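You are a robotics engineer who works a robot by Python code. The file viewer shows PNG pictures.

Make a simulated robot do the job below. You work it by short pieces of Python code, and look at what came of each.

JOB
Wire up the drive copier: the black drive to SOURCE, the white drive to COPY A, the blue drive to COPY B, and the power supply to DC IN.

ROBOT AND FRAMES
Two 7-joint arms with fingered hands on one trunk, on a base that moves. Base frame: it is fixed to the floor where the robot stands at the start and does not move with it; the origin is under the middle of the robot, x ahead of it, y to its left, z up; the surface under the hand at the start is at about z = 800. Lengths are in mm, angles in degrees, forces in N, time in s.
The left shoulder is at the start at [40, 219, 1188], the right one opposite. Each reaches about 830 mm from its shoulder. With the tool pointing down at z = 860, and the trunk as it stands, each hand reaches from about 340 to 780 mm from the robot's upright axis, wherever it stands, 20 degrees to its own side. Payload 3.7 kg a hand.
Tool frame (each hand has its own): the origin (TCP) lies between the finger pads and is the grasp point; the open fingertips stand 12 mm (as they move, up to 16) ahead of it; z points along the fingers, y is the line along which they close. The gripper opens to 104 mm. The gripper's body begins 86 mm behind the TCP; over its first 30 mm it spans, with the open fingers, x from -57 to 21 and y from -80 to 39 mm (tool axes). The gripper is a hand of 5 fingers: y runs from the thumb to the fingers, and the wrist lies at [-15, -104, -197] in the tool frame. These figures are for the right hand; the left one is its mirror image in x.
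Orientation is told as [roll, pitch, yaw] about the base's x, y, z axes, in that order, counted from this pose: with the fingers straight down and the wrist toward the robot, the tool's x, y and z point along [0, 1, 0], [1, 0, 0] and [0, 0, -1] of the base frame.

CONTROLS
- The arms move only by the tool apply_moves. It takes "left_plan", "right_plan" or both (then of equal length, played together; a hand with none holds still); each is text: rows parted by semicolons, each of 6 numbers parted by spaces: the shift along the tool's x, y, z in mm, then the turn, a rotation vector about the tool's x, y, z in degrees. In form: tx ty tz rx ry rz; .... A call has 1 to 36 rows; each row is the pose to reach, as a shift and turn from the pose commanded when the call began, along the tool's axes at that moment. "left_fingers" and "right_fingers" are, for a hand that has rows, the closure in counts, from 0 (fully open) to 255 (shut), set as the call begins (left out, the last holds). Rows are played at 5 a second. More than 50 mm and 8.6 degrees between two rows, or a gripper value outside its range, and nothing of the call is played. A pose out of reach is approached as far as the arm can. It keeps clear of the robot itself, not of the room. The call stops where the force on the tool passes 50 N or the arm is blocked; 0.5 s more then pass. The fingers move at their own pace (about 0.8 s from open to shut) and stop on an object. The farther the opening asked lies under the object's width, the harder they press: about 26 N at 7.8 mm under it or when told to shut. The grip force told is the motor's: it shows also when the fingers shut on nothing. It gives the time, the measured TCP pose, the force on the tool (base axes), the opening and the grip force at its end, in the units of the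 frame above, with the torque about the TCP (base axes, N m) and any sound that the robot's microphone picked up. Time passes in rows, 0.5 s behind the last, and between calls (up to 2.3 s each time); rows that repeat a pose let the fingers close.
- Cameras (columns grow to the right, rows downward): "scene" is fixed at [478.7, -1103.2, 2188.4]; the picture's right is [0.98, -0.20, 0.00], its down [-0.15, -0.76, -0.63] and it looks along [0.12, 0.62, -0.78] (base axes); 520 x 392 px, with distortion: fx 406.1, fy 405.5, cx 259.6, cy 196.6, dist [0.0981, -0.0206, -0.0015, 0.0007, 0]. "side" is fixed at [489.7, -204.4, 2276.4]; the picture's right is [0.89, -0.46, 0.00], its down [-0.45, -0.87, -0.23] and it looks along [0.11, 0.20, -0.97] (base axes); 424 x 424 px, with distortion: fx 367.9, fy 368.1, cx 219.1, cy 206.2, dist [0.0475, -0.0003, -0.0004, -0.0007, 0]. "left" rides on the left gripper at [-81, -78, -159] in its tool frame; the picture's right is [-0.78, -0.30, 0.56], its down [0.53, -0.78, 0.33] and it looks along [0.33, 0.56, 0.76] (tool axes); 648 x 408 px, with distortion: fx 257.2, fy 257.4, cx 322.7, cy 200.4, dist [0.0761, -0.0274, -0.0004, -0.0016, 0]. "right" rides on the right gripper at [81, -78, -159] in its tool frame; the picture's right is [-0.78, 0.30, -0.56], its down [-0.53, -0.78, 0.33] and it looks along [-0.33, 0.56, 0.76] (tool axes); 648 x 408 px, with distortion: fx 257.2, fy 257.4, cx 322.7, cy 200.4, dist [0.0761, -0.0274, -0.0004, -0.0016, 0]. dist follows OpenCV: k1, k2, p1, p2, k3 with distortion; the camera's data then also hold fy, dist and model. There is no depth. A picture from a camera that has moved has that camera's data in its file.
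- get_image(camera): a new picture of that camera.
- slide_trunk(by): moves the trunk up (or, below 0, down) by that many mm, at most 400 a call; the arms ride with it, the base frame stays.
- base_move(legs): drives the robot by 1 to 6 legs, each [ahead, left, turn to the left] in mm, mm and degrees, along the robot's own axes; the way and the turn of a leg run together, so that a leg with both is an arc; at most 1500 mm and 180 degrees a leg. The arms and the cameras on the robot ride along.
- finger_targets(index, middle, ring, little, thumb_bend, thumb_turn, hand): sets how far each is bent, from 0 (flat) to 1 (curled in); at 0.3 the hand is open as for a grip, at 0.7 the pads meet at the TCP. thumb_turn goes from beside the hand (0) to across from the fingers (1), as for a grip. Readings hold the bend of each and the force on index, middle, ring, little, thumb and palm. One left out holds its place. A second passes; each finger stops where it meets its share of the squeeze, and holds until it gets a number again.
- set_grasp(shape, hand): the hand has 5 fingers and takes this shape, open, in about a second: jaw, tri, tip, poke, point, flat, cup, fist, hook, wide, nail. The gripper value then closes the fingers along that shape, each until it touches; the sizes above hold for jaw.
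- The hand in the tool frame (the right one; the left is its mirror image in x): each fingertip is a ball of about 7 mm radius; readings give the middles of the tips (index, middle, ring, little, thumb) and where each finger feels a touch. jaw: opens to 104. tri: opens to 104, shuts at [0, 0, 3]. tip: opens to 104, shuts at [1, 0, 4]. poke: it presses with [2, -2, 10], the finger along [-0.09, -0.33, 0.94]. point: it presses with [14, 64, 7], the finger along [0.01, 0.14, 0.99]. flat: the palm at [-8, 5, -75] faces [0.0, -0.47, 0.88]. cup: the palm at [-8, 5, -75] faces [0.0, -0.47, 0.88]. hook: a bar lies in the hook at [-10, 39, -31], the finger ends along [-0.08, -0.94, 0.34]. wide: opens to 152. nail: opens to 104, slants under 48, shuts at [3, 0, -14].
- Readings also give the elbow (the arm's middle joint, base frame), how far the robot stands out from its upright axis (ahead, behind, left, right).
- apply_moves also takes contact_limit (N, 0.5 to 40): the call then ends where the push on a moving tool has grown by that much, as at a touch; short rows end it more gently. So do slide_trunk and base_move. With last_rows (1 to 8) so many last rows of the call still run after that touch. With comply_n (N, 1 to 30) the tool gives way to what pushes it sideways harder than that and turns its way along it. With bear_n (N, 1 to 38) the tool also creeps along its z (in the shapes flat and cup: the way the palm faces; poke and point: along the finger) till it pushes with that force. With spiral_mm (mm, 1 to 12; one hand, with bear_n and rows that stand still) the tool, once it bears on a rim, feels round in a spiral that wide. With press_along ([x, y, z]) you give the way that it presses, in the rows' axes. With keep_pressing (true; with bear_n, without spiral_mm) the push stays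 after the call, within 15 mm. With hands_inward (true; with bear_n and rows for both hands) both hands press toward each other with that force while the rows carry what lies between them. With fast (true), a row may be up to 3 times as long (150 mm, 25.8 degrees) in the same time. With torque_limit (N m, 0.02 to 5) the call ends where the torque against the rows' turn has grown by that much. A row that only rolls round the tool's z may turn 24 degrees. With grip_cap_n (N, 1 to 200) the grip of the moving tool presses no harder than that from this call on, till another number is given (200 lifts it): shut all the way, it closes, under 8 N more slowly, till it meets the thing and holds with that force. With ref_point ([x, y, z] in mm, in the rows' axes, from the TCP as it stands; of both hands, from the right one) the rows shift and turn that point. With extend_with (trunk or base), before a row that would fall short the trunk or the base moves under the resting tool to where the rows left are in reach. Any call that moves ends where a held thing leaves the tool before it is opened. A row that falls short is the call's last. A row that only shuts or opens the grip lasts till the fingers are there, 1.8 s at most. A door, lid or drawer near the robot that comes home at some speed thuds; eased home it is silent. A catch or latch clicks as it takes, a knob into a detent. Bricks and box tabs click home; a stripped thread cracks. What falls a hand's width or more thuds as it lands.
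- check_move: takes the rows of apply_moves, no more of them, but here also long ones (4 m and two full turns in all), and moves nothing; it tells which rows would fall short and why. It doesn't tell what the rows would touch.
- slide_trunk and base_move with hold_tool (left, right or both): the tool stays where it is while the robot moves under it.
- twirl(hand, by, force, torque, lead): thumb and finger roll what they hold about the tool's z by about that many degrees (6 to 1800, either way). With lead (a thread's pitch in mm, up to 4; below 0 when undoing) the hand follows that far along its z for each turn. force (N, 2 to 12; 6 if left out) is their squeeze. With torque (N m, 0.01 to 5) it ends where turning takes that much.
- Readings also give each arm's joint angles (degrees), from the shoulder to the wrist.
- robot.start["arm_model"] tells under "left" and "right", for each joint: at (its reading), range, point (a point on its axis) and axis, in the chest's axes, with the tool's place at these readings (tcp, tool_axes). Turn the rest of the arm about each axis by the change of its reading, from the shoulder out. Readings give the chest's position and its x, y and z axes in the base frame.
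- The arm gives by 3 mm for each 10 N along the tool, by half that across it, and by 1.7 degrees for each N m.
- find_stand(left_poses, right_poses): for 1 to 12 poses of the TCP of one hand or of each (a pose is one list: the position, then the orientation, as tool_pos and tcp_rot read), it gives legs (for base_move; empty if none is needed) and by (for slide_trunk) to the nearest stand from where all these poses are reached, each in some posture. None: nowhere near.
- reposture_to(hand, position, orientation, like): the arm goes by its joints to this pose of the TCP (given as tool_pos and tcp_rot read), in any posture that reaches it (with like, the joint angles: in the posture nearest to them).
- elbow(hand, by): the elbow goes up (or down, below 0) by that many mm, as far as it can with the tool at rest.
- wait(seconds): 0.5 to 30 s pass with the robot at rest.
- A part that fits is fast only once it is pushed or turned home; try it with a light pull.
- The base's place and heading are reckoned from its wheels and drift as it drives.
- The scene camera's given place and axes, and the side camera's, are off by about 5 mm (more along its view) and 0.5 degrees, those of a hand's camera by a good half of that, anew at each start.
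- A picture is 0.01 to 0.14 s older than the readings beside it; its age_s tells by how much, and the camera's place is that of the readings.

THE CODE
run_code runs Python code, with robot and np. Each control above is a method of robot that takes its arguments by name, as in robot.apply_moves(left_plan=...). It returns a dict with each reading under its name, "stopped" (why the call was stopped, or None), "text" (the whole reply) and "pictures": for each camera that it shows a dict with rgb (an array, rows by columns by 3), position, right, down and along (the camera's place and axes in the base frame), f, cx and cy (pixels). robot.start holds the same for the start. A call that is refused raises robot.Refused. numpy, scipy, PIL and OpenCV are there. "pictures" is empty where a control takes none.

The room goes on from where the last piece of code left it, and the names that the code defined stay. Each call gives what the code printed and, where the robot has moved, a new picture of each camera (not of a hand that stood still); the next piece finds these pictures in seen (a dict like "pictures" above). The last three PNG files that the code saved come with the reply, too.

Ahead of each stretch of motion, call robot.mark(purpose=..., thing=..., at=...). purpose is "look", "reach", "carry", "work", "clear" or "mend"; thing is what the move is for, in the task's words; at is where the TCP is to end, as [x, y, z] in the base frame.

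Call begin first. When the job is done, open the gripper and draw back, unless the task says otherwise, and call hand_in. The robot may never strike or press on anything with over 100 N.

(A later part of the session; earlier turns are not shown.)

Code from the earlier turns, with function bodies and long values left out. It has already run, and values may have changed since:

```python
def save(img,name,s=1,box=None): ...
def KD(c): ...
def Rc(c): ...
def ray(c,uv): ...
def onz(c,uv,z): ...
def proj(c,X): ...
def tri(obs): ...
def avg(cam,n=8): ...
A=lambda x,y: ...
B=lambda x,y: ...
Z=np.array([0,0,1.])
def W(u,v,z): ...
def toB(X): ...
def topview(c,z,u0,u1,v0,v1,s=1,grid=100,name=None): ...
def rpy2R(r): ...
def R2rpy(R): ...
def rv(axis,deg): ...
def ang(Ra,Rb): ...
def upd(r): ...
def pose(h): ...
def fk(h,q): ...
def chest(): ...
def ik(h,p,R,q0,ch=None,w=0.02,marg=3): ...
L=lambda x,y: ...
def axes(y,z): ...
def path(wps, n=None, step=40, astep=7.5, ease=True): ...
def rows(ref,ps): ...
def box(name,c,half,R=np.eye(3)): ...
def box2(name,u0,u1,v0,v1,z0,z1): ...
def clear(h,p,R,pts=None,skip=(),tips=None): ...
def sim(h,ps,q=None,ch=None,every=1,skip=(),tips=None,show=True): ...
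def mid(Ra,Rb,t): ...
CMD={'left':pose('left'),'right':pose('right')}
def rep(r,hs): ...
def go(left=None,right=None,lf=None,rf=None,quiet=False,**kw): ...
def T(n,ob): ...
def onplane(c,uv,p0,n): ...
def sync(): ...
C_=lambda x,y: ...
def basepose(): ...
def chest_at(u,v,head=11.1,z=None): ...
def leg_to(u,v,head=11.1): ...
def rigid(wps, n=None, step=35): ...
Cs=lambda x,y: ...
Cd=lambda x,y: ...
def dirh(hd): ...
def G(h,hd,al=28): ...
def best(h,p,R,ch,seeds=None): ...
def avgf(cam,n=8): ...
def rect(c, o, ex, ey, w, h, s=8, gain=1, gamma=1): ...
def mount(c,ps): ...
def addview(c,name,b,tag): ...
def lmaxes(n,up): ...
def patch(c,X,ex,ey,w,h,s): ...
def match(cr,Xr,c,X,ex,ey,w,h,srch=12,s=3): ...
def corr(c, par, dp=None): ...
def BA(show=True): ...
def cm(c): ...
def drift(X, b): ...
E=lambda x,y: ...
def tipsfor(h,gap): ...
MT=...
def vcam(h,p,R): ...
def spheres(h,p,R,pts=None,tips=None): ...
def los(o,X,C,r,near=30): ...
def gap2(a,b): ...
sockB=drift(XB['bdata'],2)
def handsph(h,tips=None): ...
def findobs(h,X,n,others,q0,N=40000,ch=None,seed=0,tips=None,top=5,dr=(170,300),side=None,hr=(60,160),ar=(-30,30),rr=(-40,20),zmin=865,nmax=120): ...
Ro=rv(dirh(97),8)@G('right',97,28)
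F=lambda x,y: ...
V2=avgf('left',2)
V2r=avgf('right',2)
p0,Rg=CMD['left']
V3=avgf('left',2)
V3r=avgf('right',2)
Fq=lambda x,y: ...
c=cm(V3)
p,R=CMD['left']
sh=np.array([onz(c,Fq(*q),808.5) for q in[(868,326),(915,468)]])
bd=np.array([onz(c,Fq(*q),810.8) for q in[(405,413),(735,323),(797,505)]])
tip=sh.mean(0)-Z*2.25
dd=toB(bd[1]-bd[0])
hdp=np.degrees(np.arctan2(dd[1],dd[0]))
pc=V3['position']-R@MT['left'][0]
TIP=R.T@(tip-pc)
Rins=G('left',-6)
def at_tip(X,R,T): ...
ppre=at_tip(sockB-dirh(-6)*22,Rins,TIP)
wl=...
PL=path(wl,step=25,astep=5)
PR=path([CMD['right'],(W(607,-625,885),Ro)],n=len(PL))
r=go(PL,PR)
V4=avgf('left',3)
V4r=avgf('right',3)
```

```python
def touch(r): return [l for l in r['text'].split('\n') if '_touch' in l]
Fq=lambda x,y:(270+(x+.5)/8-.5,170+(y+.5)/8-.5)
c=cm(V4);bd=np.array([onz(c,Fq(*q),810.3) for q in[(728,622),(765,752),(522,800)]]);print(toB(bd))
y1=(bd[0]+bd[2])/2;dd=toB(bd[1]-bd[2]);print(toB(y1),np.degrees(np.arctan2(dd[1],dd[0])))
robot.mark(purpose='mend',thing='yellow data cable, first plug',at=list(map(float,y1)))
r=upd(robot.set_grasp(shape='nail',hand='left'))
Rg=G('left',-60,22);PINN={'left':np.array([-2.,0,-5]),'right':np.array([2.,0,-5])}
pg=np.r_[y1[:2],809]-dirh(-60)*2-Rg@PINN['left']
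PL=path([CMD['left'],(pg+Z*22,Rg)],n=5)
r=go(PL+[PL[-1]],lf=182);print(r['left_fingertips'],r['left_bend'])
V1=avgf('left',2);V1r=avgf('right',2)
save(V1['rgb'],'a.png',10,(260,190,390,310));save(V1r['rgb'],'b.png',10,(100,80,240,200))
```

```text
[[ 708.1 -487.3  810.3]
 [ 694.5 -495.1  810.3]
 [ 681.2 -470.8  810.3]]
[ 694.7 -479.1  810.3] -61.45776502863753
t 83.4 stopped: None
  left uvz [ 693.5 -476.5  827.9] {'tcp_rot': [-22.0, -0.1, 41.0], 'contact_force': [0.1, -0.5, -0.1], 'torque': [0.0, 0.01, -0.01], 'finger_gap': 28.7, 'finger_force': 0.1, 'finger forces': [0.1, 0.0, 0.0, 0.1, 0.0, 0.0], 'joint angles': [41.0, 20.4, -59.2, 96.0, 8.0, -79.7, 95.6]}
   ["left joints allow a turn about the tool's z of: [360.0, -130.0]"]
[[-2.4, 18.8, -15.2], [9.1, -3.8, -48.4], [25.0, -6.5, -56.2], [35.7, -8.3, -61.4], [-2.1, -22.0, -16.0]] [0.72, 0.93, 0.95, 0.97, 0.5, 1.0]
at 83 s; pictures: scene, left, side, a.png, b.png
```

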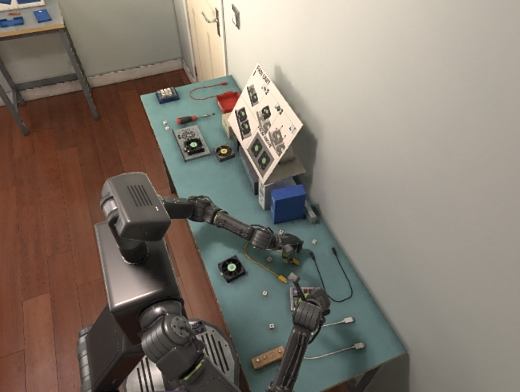

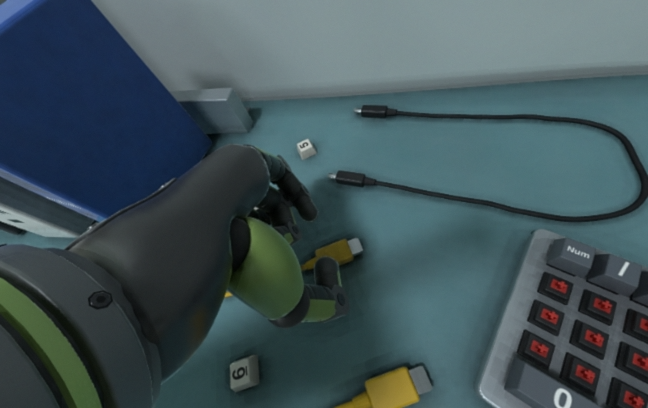

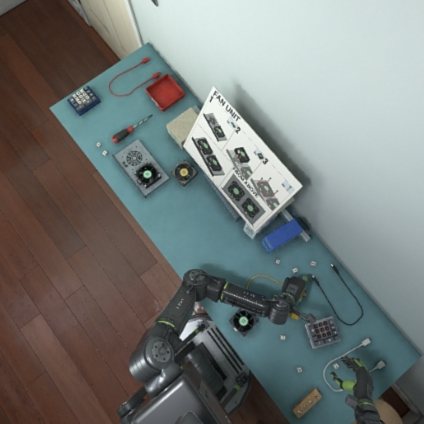

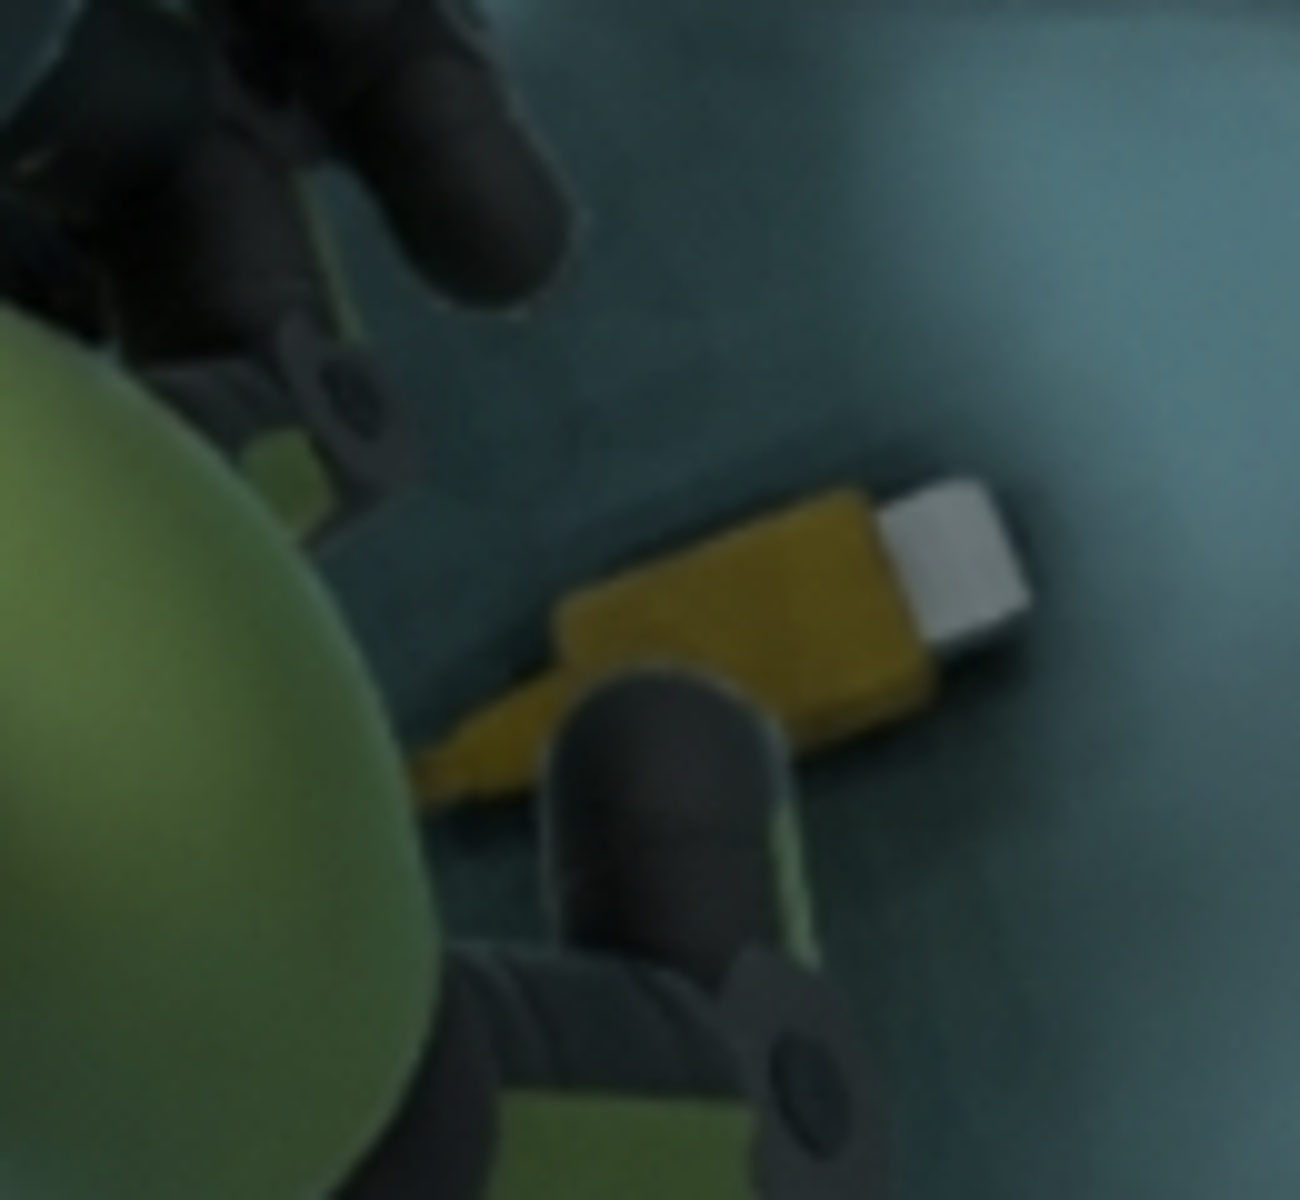

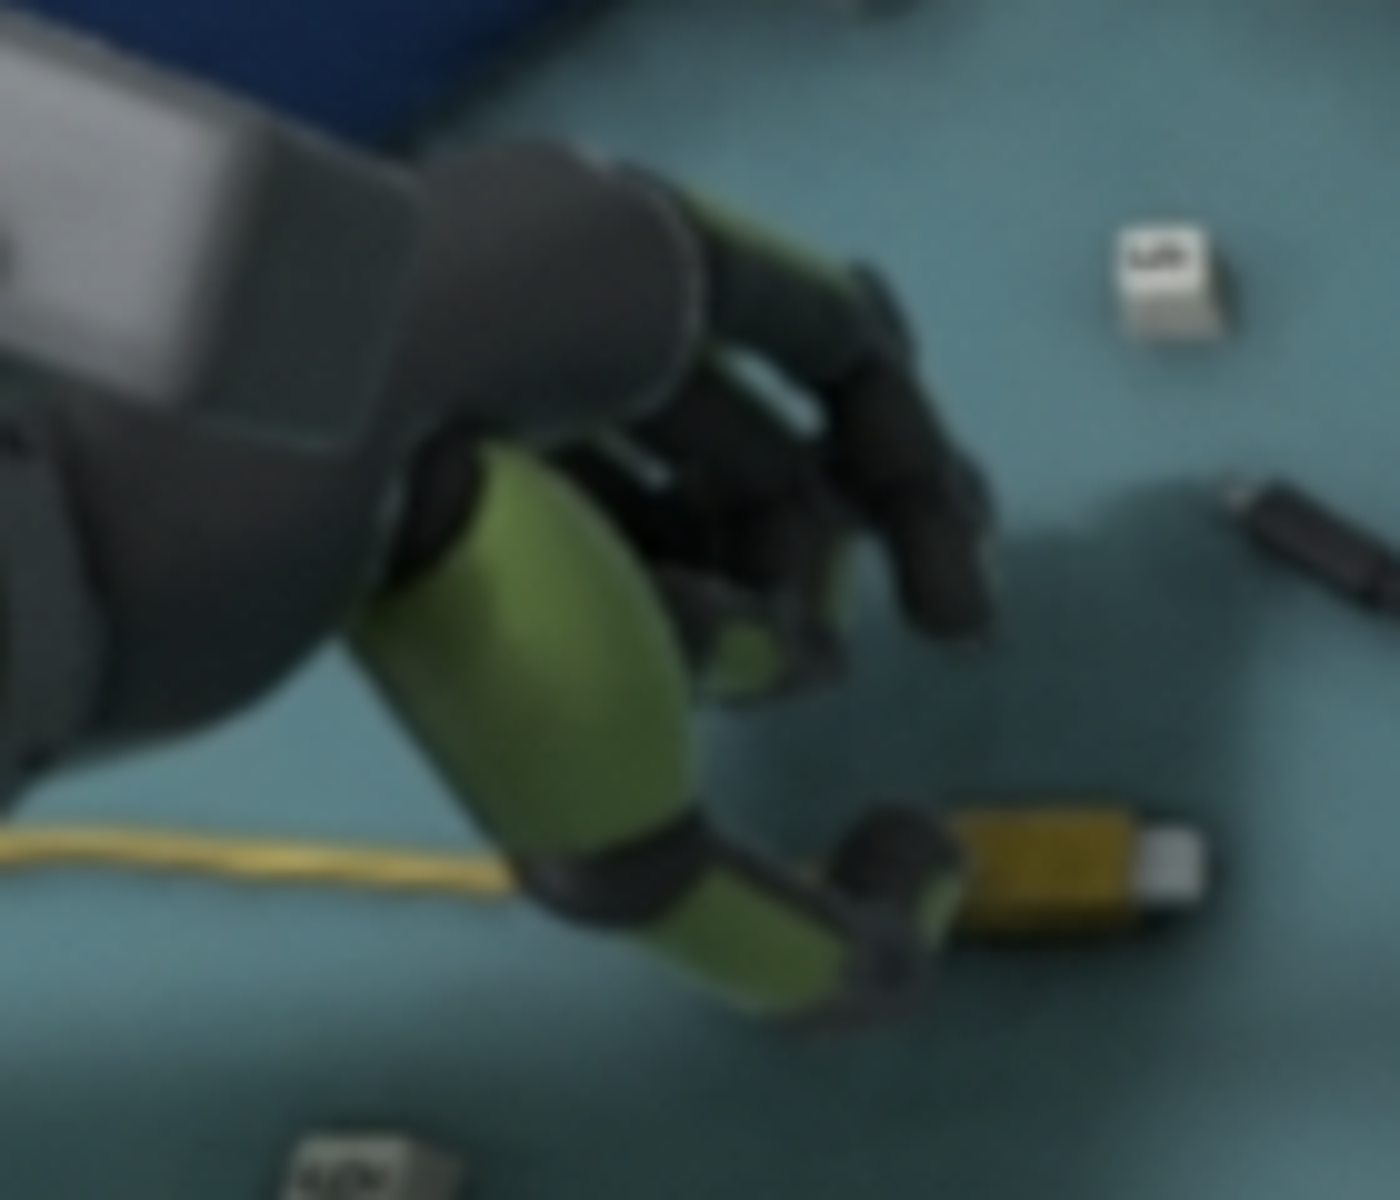

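```python
p,R=pose('left');cl=cm(V1);crr=cm(V1r)
Fa=lambda x,y:(260+(x+.5)/10-.5,190+(y+.5)/10-.5);Fb=lambda x,y:(100+(x+.5)/10-.5,80+(y+.5)/10-.5)
def intool(c,uv,x): return R.T@(onplane(c,uv,p+R[:,0]*x,R[:,0])-p)
print('index tip',intool(cl,Fa(490,230),-2.4),intool(crr,Fb(945,595),-2.4))
print('thumb tip',intool(cl,Fa(660,770),-2.1),intool(crr,Fb(890,860),-2.1))
print('mid DIP screw (side face x=3)',intool(cl,Fa(355,400),3),intool(crr,Fb(812,662),3))
print('mid outer edge',[intool(cl,Fa(*q),6) for q in[(300,180),(330,260),(360,340),(425,470)]],[intool(crr,Fb(*q),7) for q in[(835,520),(848,560),(843,660)]])
print('index PIP, DIP',intool(crr,Fb(865,320),-10),intool(crr,Fb(955,500),-10), 'thumb IP',intool(cl,Fa(810,1090),-10))
print('cam',R.T@(cl['position']-p),R.T@(crr['position']-p))
save((np.clip(V1['f32']*2.2,0,255)).astype(np.uint8),'a.png',9,(220,130,370,340))
```

```text
index tip [ -2.4  24.1 -13.8] [ -2.4  23.1 -13.4]
thumb tip [ -2.1 -19.7 -13.9] [ -2.1 -24.8 -15.6]
mid DIP screw (side face x=3) [  3.    7.6 -29.4] [  3.    1.5 -28.7]
mid outer edge [array([  6. ,  30.4, -24.1]), array([  6. ,  23.4, -23.1]), array([  6. ,  16.6, -22.1]), array([  6. ,   6.6, -18.6])] [array([  7. ,  30.5, -25.3]), array([  7. ,  25.7, -22. ]), array([  7. ,   9.1, -20.1])]
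index PIP, DIP [-10.   48.4 -41.4] [-10.   32.  -21.6] thumb IP [-10.  -44.2 -23. ]
cam [ -81.7  -78.9 -158.8] [-257.6 -241.3 -266.4]
at 83 s; pictures: a.png
```

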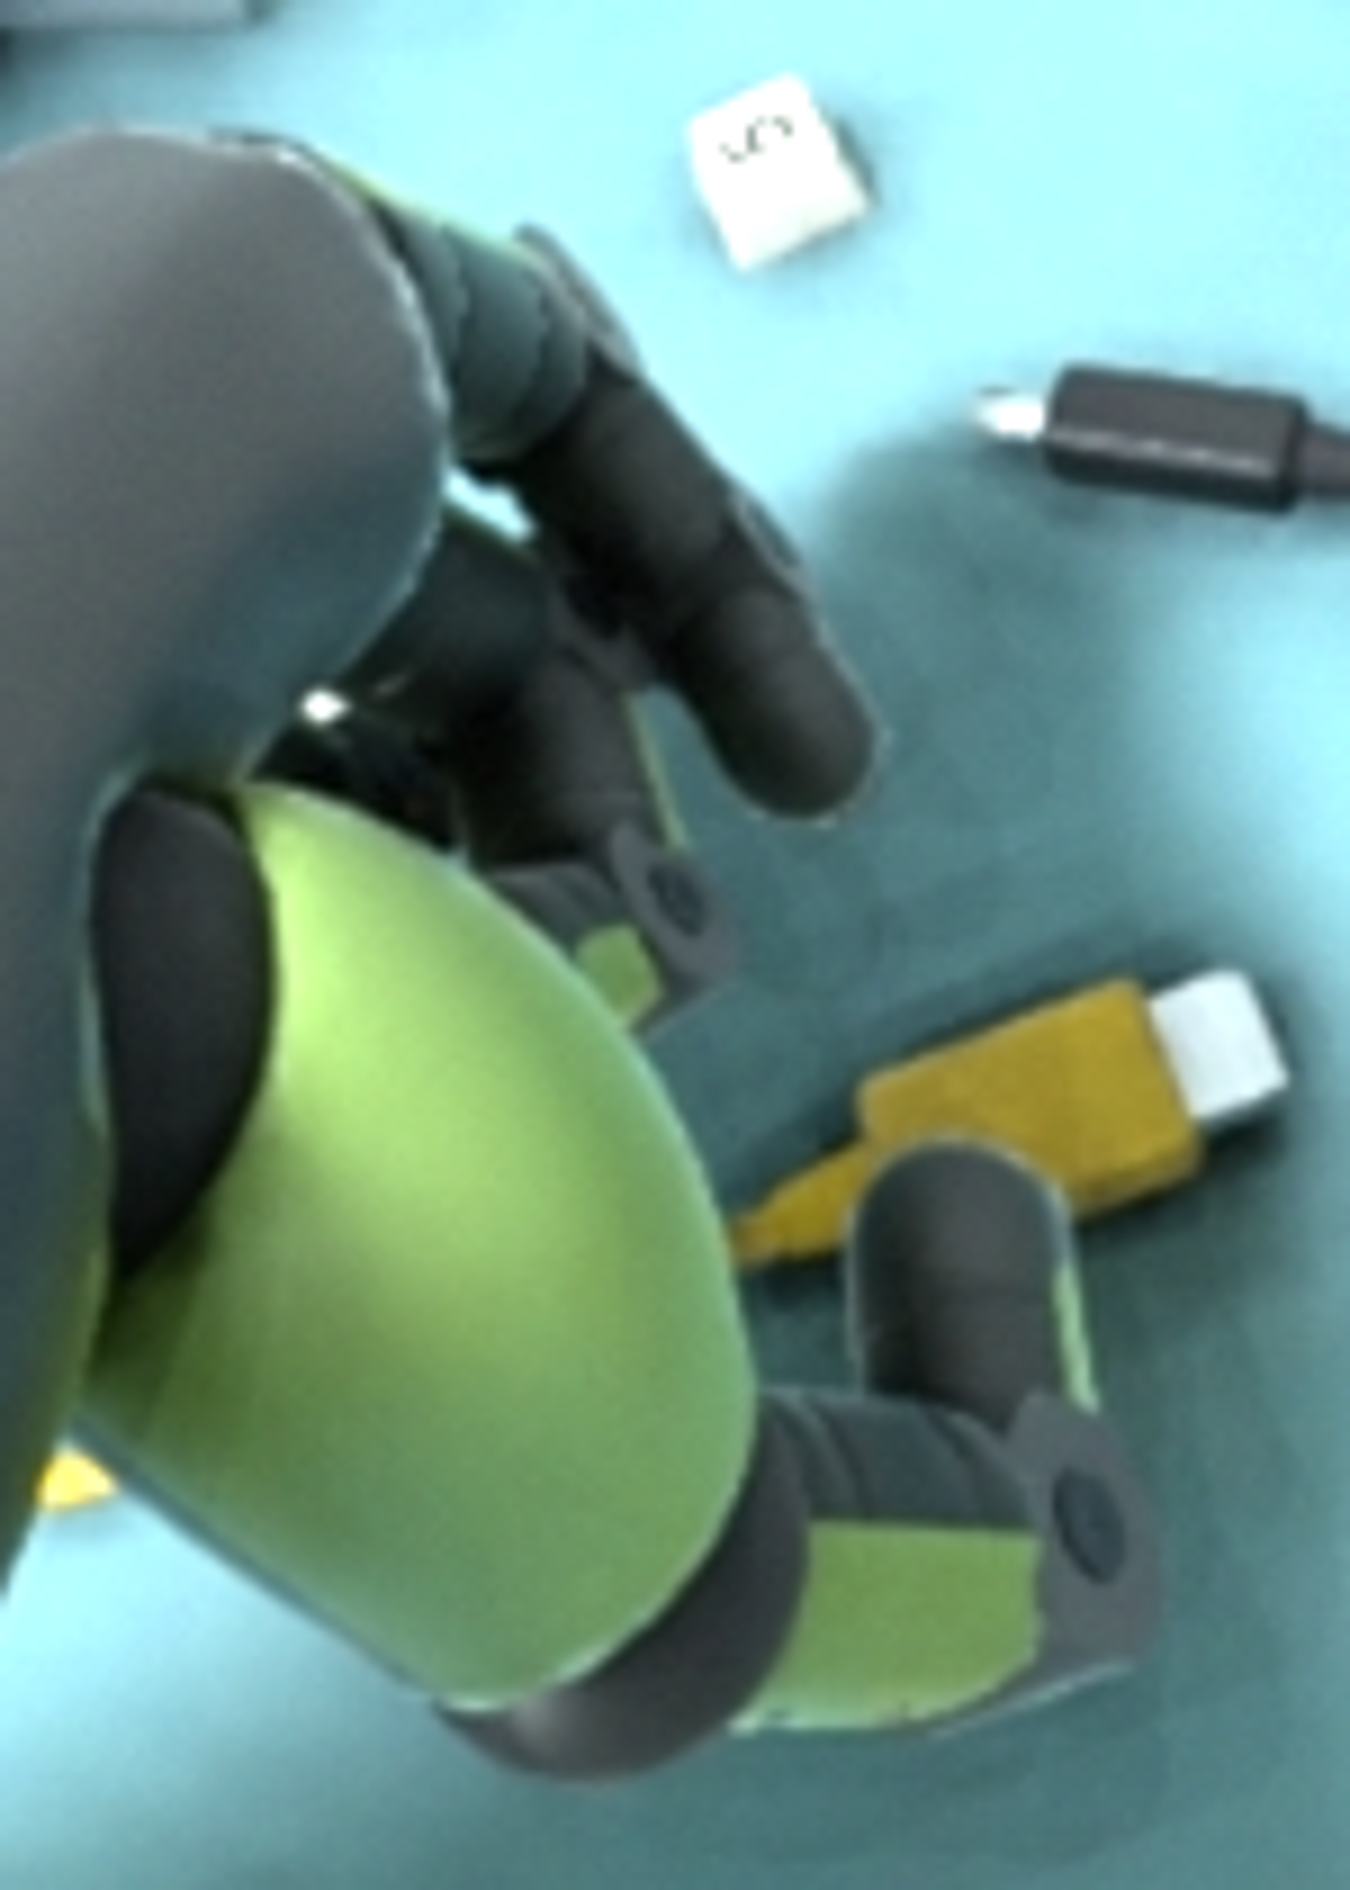

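```python
bd=np.array([onz(cl,Fa(*q),810.3) for q in[(555,605),(858,487),(932,660)]]);print(toB(bd))
y1=(bd[0]+bd[2])/2;dd=toB(bd[1]-bd[0]);print(toB(y1),np.degrees(np.arctan2(dd[1],dd[0])))
print('cam tcp',toB(V1['position']-R@MT['left'][0]),toB(p),toB(CMD['left'][0]))
PINN={'left':np.array([-2.3,-.3,-15.3]),'right':np.array([2.3,-.3,-15.3])}
Rg=G('left',-61,21);pg=np.r_[y1[:2],809]-dirh(-61)*1-Rg@PINN['left'];print(toB(pg))
PL=path([CMD['left'],(pg+Z*10,Rg)],n=3)+[(pg+Z*dz,Rg) for dz in(6,3,1,-1,-3,-5)]
r=go(PL,contact_limit=3);print(r['left_fingertips'],touch(r))
V2=avgf('left',2);V2r=avgf('right',2)
def br(c,g=2): return np.clip(255*(np.clip(c['f32']/255*g,0,1))**.85,0,255).astype(np.uint8)
save(br(V2),'a.png',10,(260,190,390,320));save(br(V2r,1.4),'b.png',10,(110,95,250,215))
```

```text
[[ 694.8 -463.1  810.3]
 [ 707.9 -486.3  810.3]
 [ 694.4 -494.5  810.3]]
[ 694.6 -478.8  810.3] -60.36976774821992
cam tcp [ 692.8 -476.8  829.3] [ 693.5 -476.5  827.9] [ 693.7 -477.3  825.6]
[ 696.  -480.7  793.9]
t 86.1 stopped: stopped in row 9 (left hand): the force on the tool changed by as much as was asked; the commanded pose now lies on the row's line, as far along as the tool got
  left uvz [ 696.1 -480.   793.4] {'tcp_rot': [-21.0, -0.2, 40.1], 'contact_force': [0.5, -0.3, 0.4], 'torque': [0.0, 0.05, -0.03], 'finger_gap': 30.0, 'finger_force': 0.0, 'finger forces': [0.0, 0.0, 0.1, 0.0, 1.3, 0.1], 'joint angles': [40.1, 19.4, -61.6, 90.6, 6.7, -74.7, 96.3]}
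   ["left joints allow a turn about the tool's z of: [180.0, -130.0]", "stopped in row 9 (left hand): the force on the tool changed by as much as was asked; the commanded pose now lies on the row's line, as far along as the tool got"]
[[-2.6, 22.4, -13.5], [9.1, -4.6, -46.6], [25.1, -6.7, -54.8], [35.7, -8.3, -61.4], [-2.3, -22.9, -16.1]] ['left_touch: [-, -, -, -, [2.2, -24.3, -6.9]]']
at 86 s; pictures: scene, left, side, a.png, b.png
```

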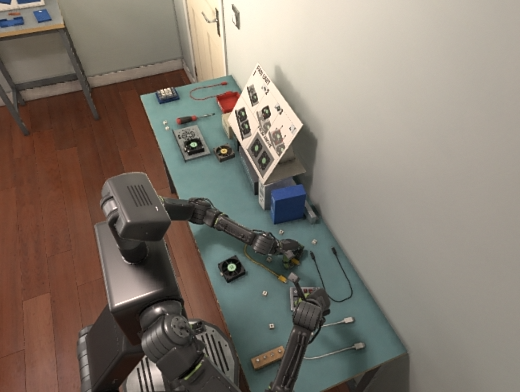

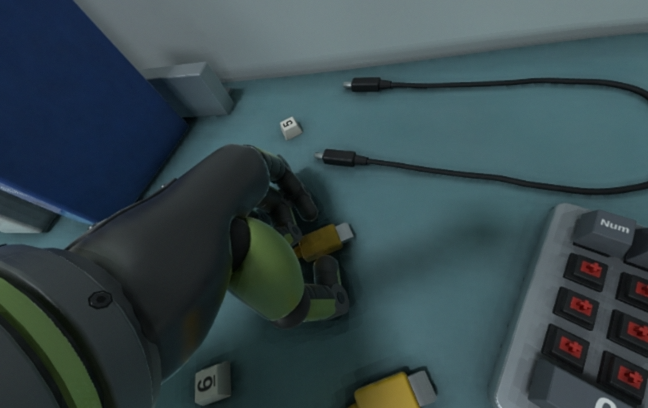

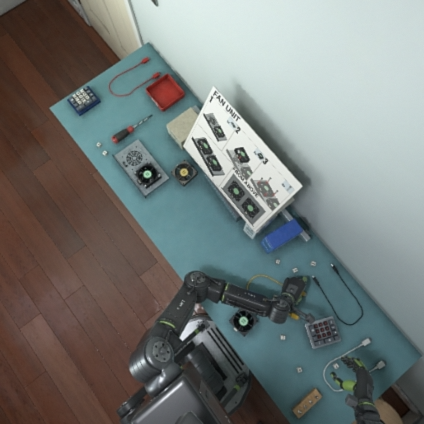

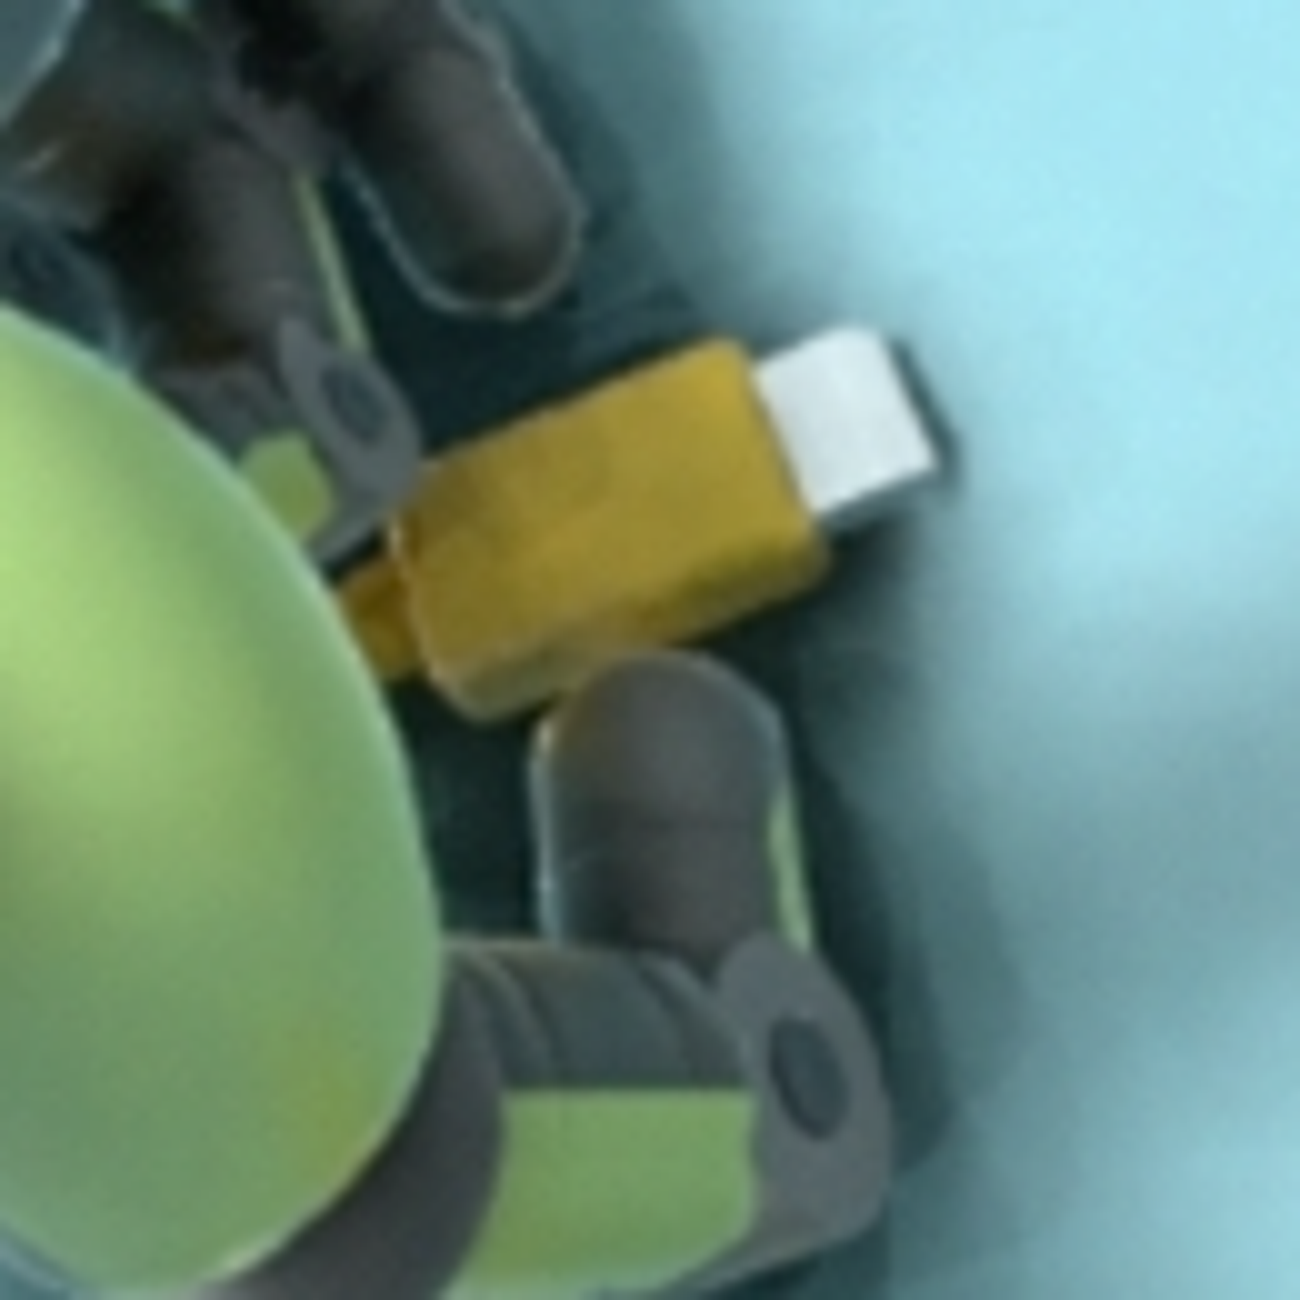

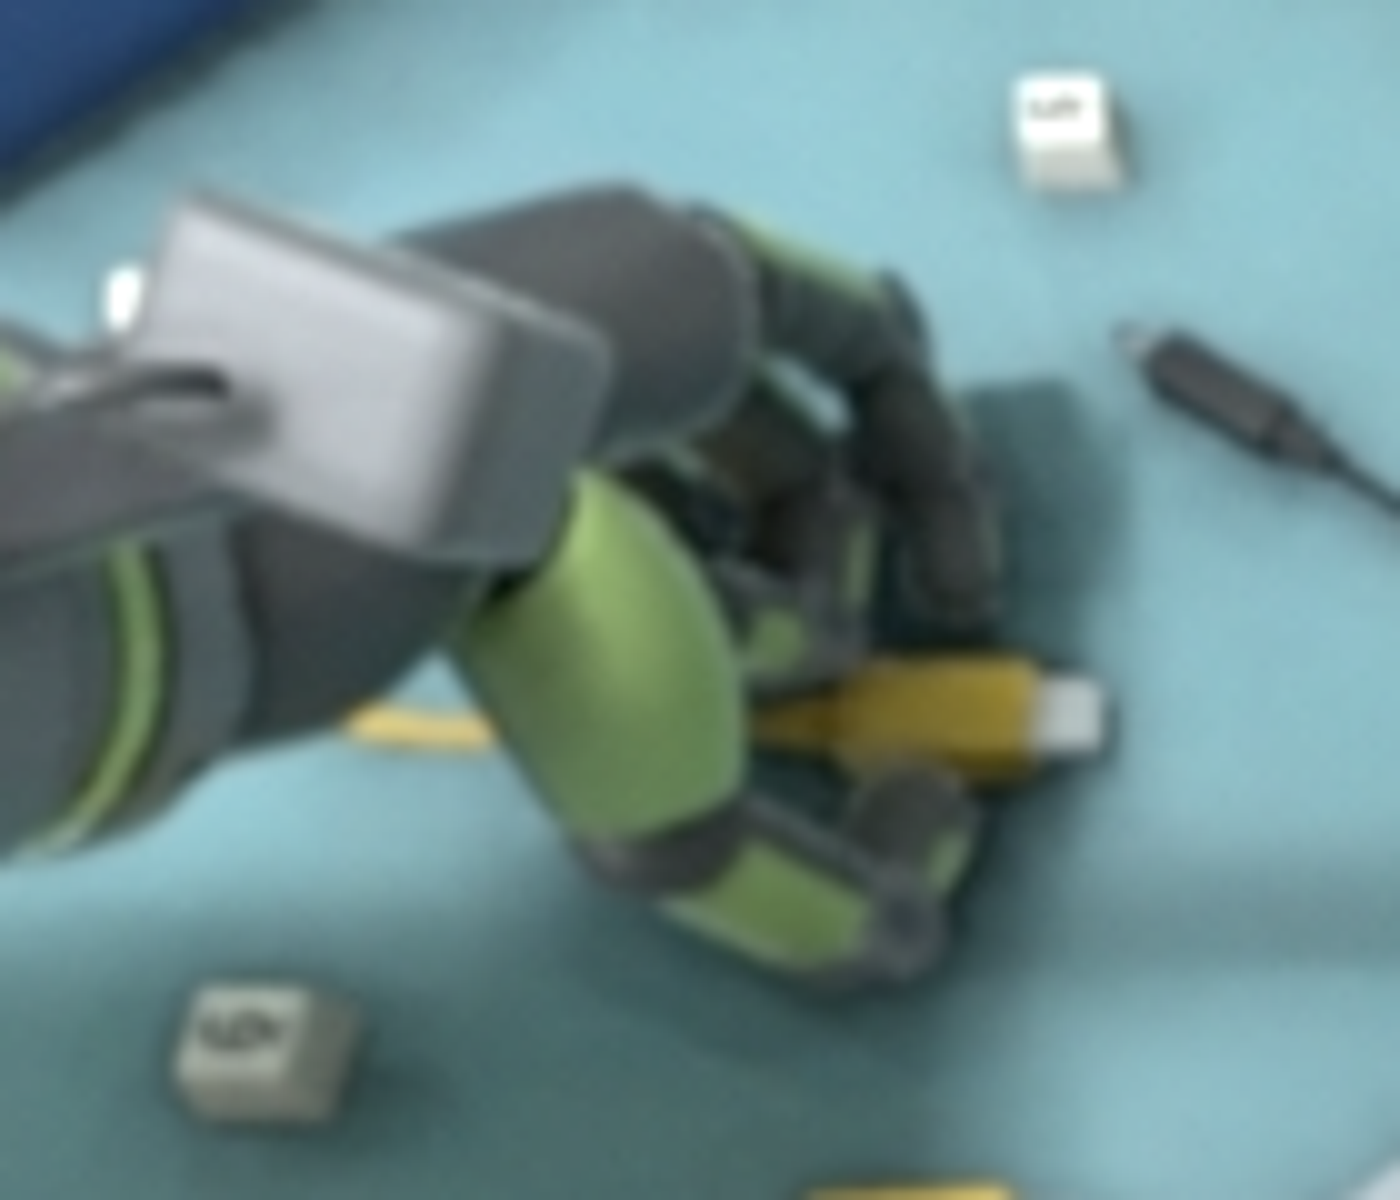

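```python
def along(h,w): return [float(x) for x in CMD[h][1].T@w]
r=go([CMD['left']]*3,bear_n=3,press_along=along('left',-Z));print(touch(r))
r=go([CMD['left']]*3,lf=255,bear_n=3,press_along=along('left',-Z));print(r['left_fingertips'],touch(r))
V3=avgf('left',2);V3r=avgf('right',2)
save(br(V3),'a.png',10,(260,190,390,320));save(br(V3r,1.4),'b.png',10,(110,95,250,215))
```

```text
t 86.8 stopped: None
  left uvz [ 695.9 -480.4  793.7] {'tcp_rot': [-21.0, -0.2, 40.1], 'contact_force': [0.1, 0.4, 2.4], 'torque': [-0.04, 0.08, 0.01], 'finger_gap': 29.9, 'finger_force': 0.1, 'finger forces': [0.0, 0.0, 0.0, 0.0, 2.4, 0.0], 'joint angles': [40.2, 19.4, -61.6, 90.5, 6.7, -74.7, 96.3]}
   ["left joints allow a turn about the tool's z of: [180.0, -130.0]"]
['left_touch: [-, -, -, -, [3.1, -24.7, -6.7]]']
t 88.7 stopped: None
  left uvz [ 693.9 -480.7  794.8] {'tcp_rot': [-21.0, -0.2, 39.9], 'contact_force': [-3.0, -0.7, 4.6], 'torque': [0.03, 0.0, 0.01], 'finger_gap': 9.7, 'finger_force': 26.0, 'finger forces': [24.4, 0.0, 0.1, 0.0, 27.3, 0.0], 'joint angles': [40.0, 19.5, -61.7, 90.7, 6.6, -74.7, 96.3]}
   ["left joints allow a turn about the tool's z of: [180.0, -130.0]"]
[[-3.9, 11.0, -13.3], [9.5, -3.0, -53.0], [25.0, -8.0, -61.0], [34.8, -8.6, -66.7], [-3.5, -17.0, -13.8]] ['left_touch: [[0.1, 5.4, -8.4], -, -, -, [-1.5, -11.2, -9.9]]']
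at 89 s; pictures: scene, left, side, a.png, b.png
```

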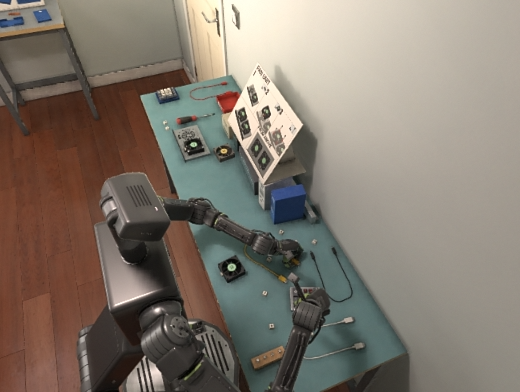

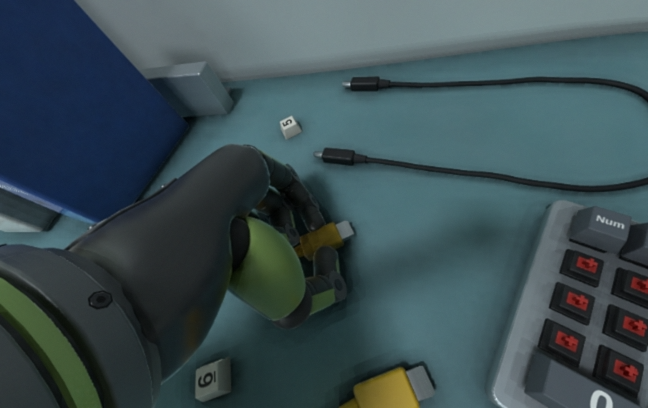

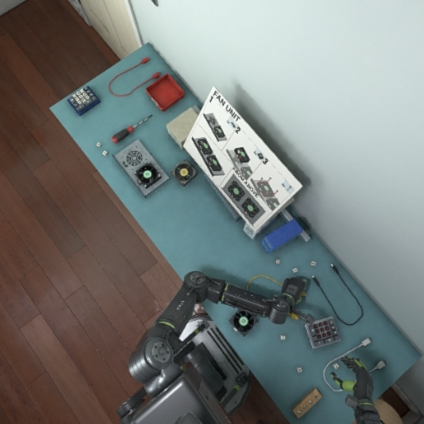

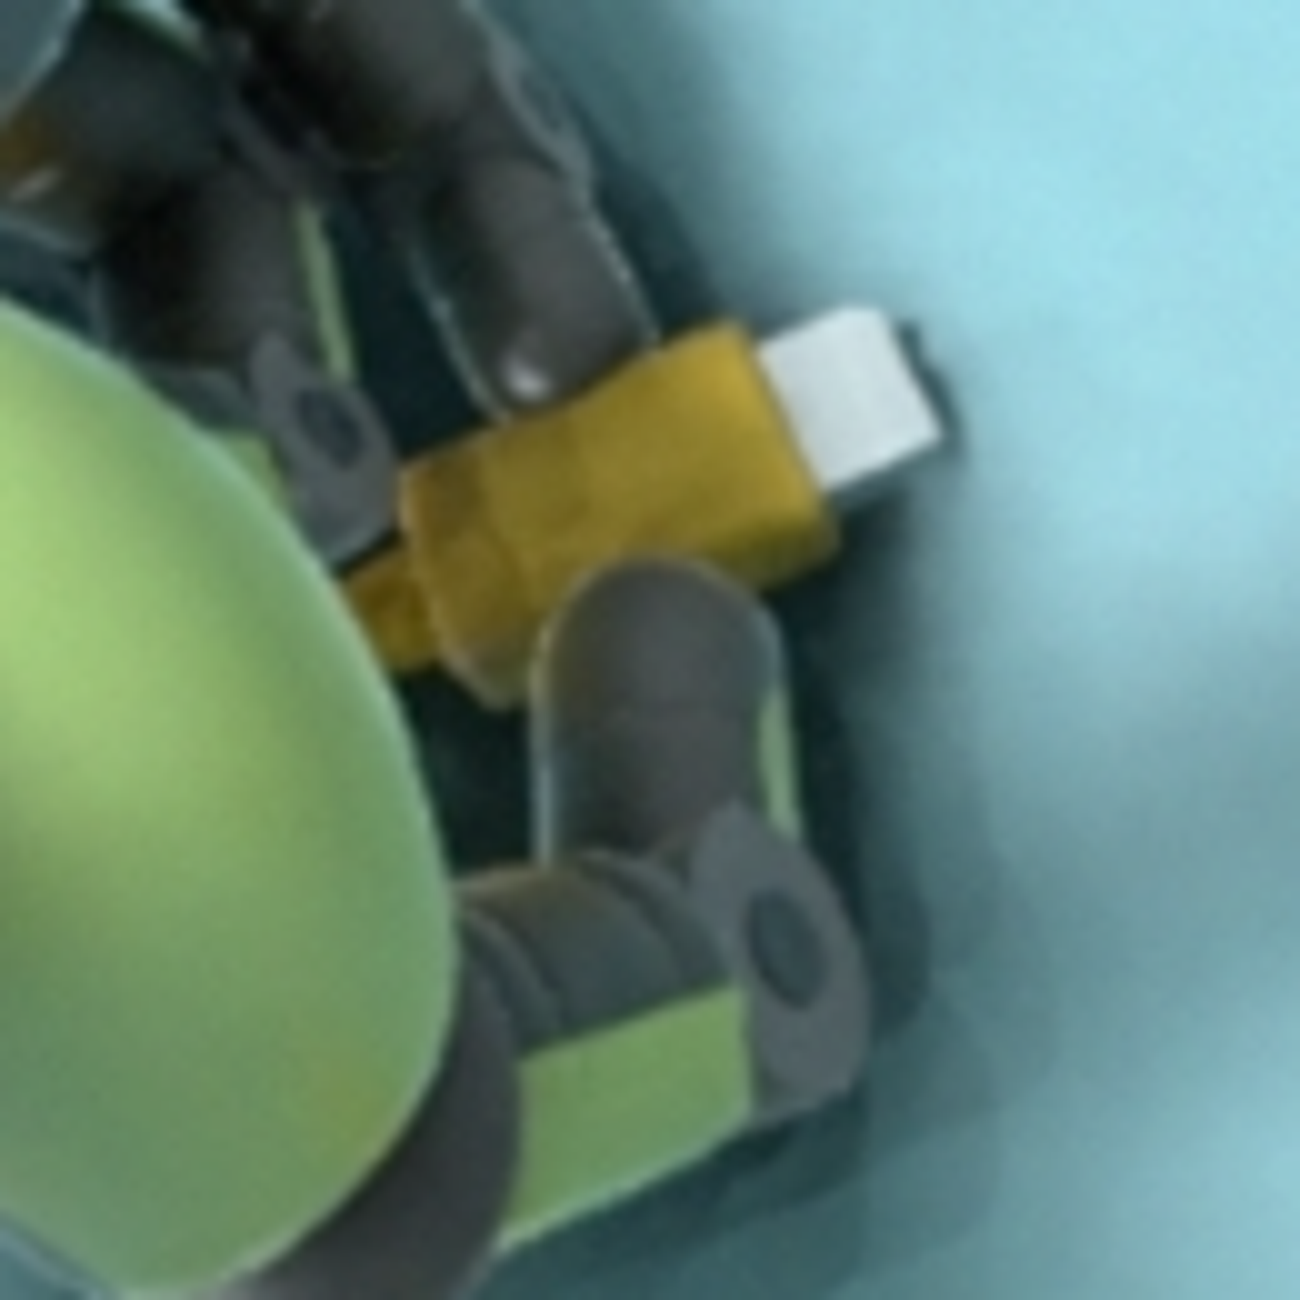

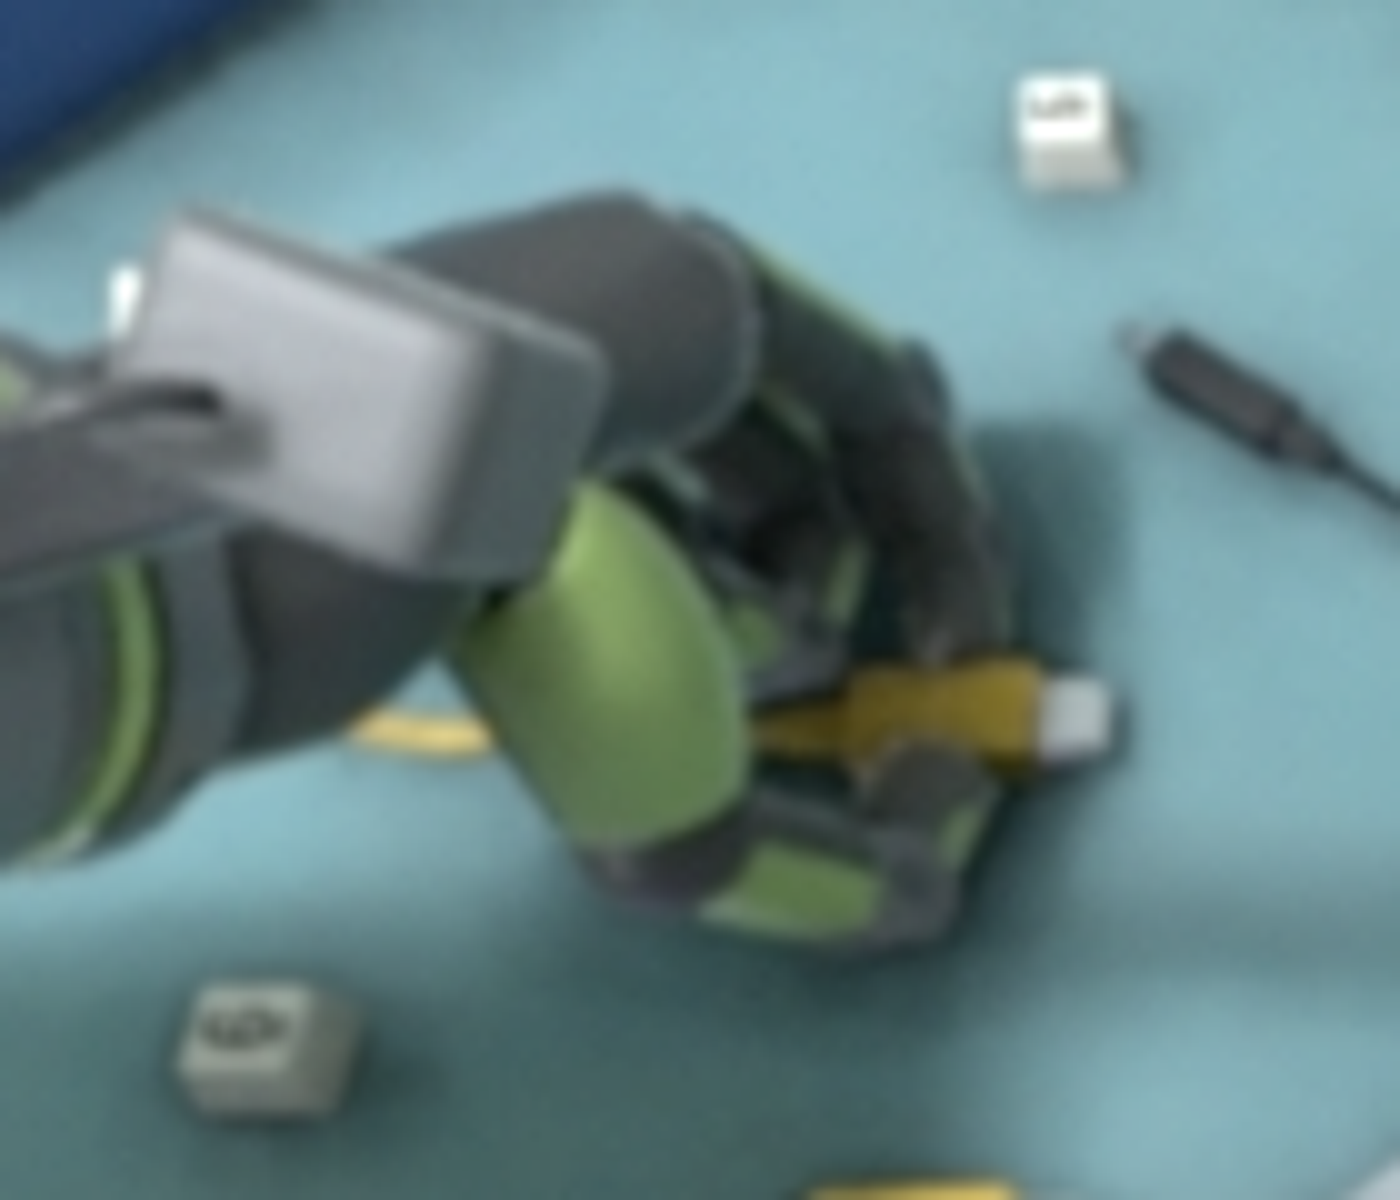

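```python
p,R=CMD['left'];TIP=np.array([-21.2,-2.9,-1.3]);Rins=G('left',-6,21)
ppre=at_tip(sockB-dirh(-6)*20-Z*1.5,Rins,TIP);print(toB(ppre))
wl=[(p+Z*16,R),(W(684,-468,845),mid(R,Rins,.08)),(W(635,-380,872),mid(R,Rins,.55)),(ppre+W(-12,-12,16),Rins),(ppre,Rins)]
PL=[(p+Z*7,R),(p+Z*16,R)]+path(wl,step=25,astep=5);PR=path([CMD['right'],(W(607,-625,890),Ro)],n=len(PL))
robot.mark(purpose='carry',thing='yellow data cable, first plug, to the blue drive',at=list(map(float,ppre)))
r=go(PL,PR)
print(r['left_fingertips'],touch(r))
V4=avgf('left',3);V4r=avgf('right',3)
save(br(V4,1.6),'a.png',8,(270,140,440,310));save(br(V4r,1.3),'b.png',9,(0,0,170,140))
```

```text
[ 652.1 -253.4  830.7]
t 93.1 stopped: None
  left uvz [ 652.6 -252.5  827.8] {'tcp_rot': [-21.0, 0.1, 95.2], 'contact_force': [-0.6, -1.2, 0.6], 'torque': [-0.03, 0.0, 0.0], 'finger_gap': 10.4, 'finger_force': 11.9, 'finger forces': [11.8, 0.0, 0.1, 0.0, 11.7, 0.1], 'joint angles': [30.7, 30.9, -43.0, 102.0, 0.4, -108.0, 123.4]}
  right uvz [ 607.9 -622.4  888.3] {'tcp_rot': [28.0, 8.0, 18.3], 'contact_force': [-0.1, -0.2, -0.3], 'torque': [0.02, -0.01, -0.02], 'finger_gap': 42.0, 'finger_force': 0.0, 'finger forces': [0.0, 0.0, 0.1, 0.0, 0.0, 0.1], 'joint angles': [35.9, 41.0, -43.3, 112.3, 51.9, -68.4, 53.7]}
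   ["left joints allow a turn about the tool's z of: [130.0, -40.0]", "right joints allow a turn about the tool's z of: [130.0, -200.0]"]
[[-3.8, 10.7, -13.0], [8.8, -2.2, -59.5], [25.0, -4.3, -66.4], [36.7, -4.8, -70.9], [-2.0, -16.3, -15.7]] ['left_touch: [[-2.7, 6.3, -13.1], -, -, -, [-1.8, -11.0, -13.2]]']
at 93 s; pictures: scene, right, left, side, a.png, b.png
```

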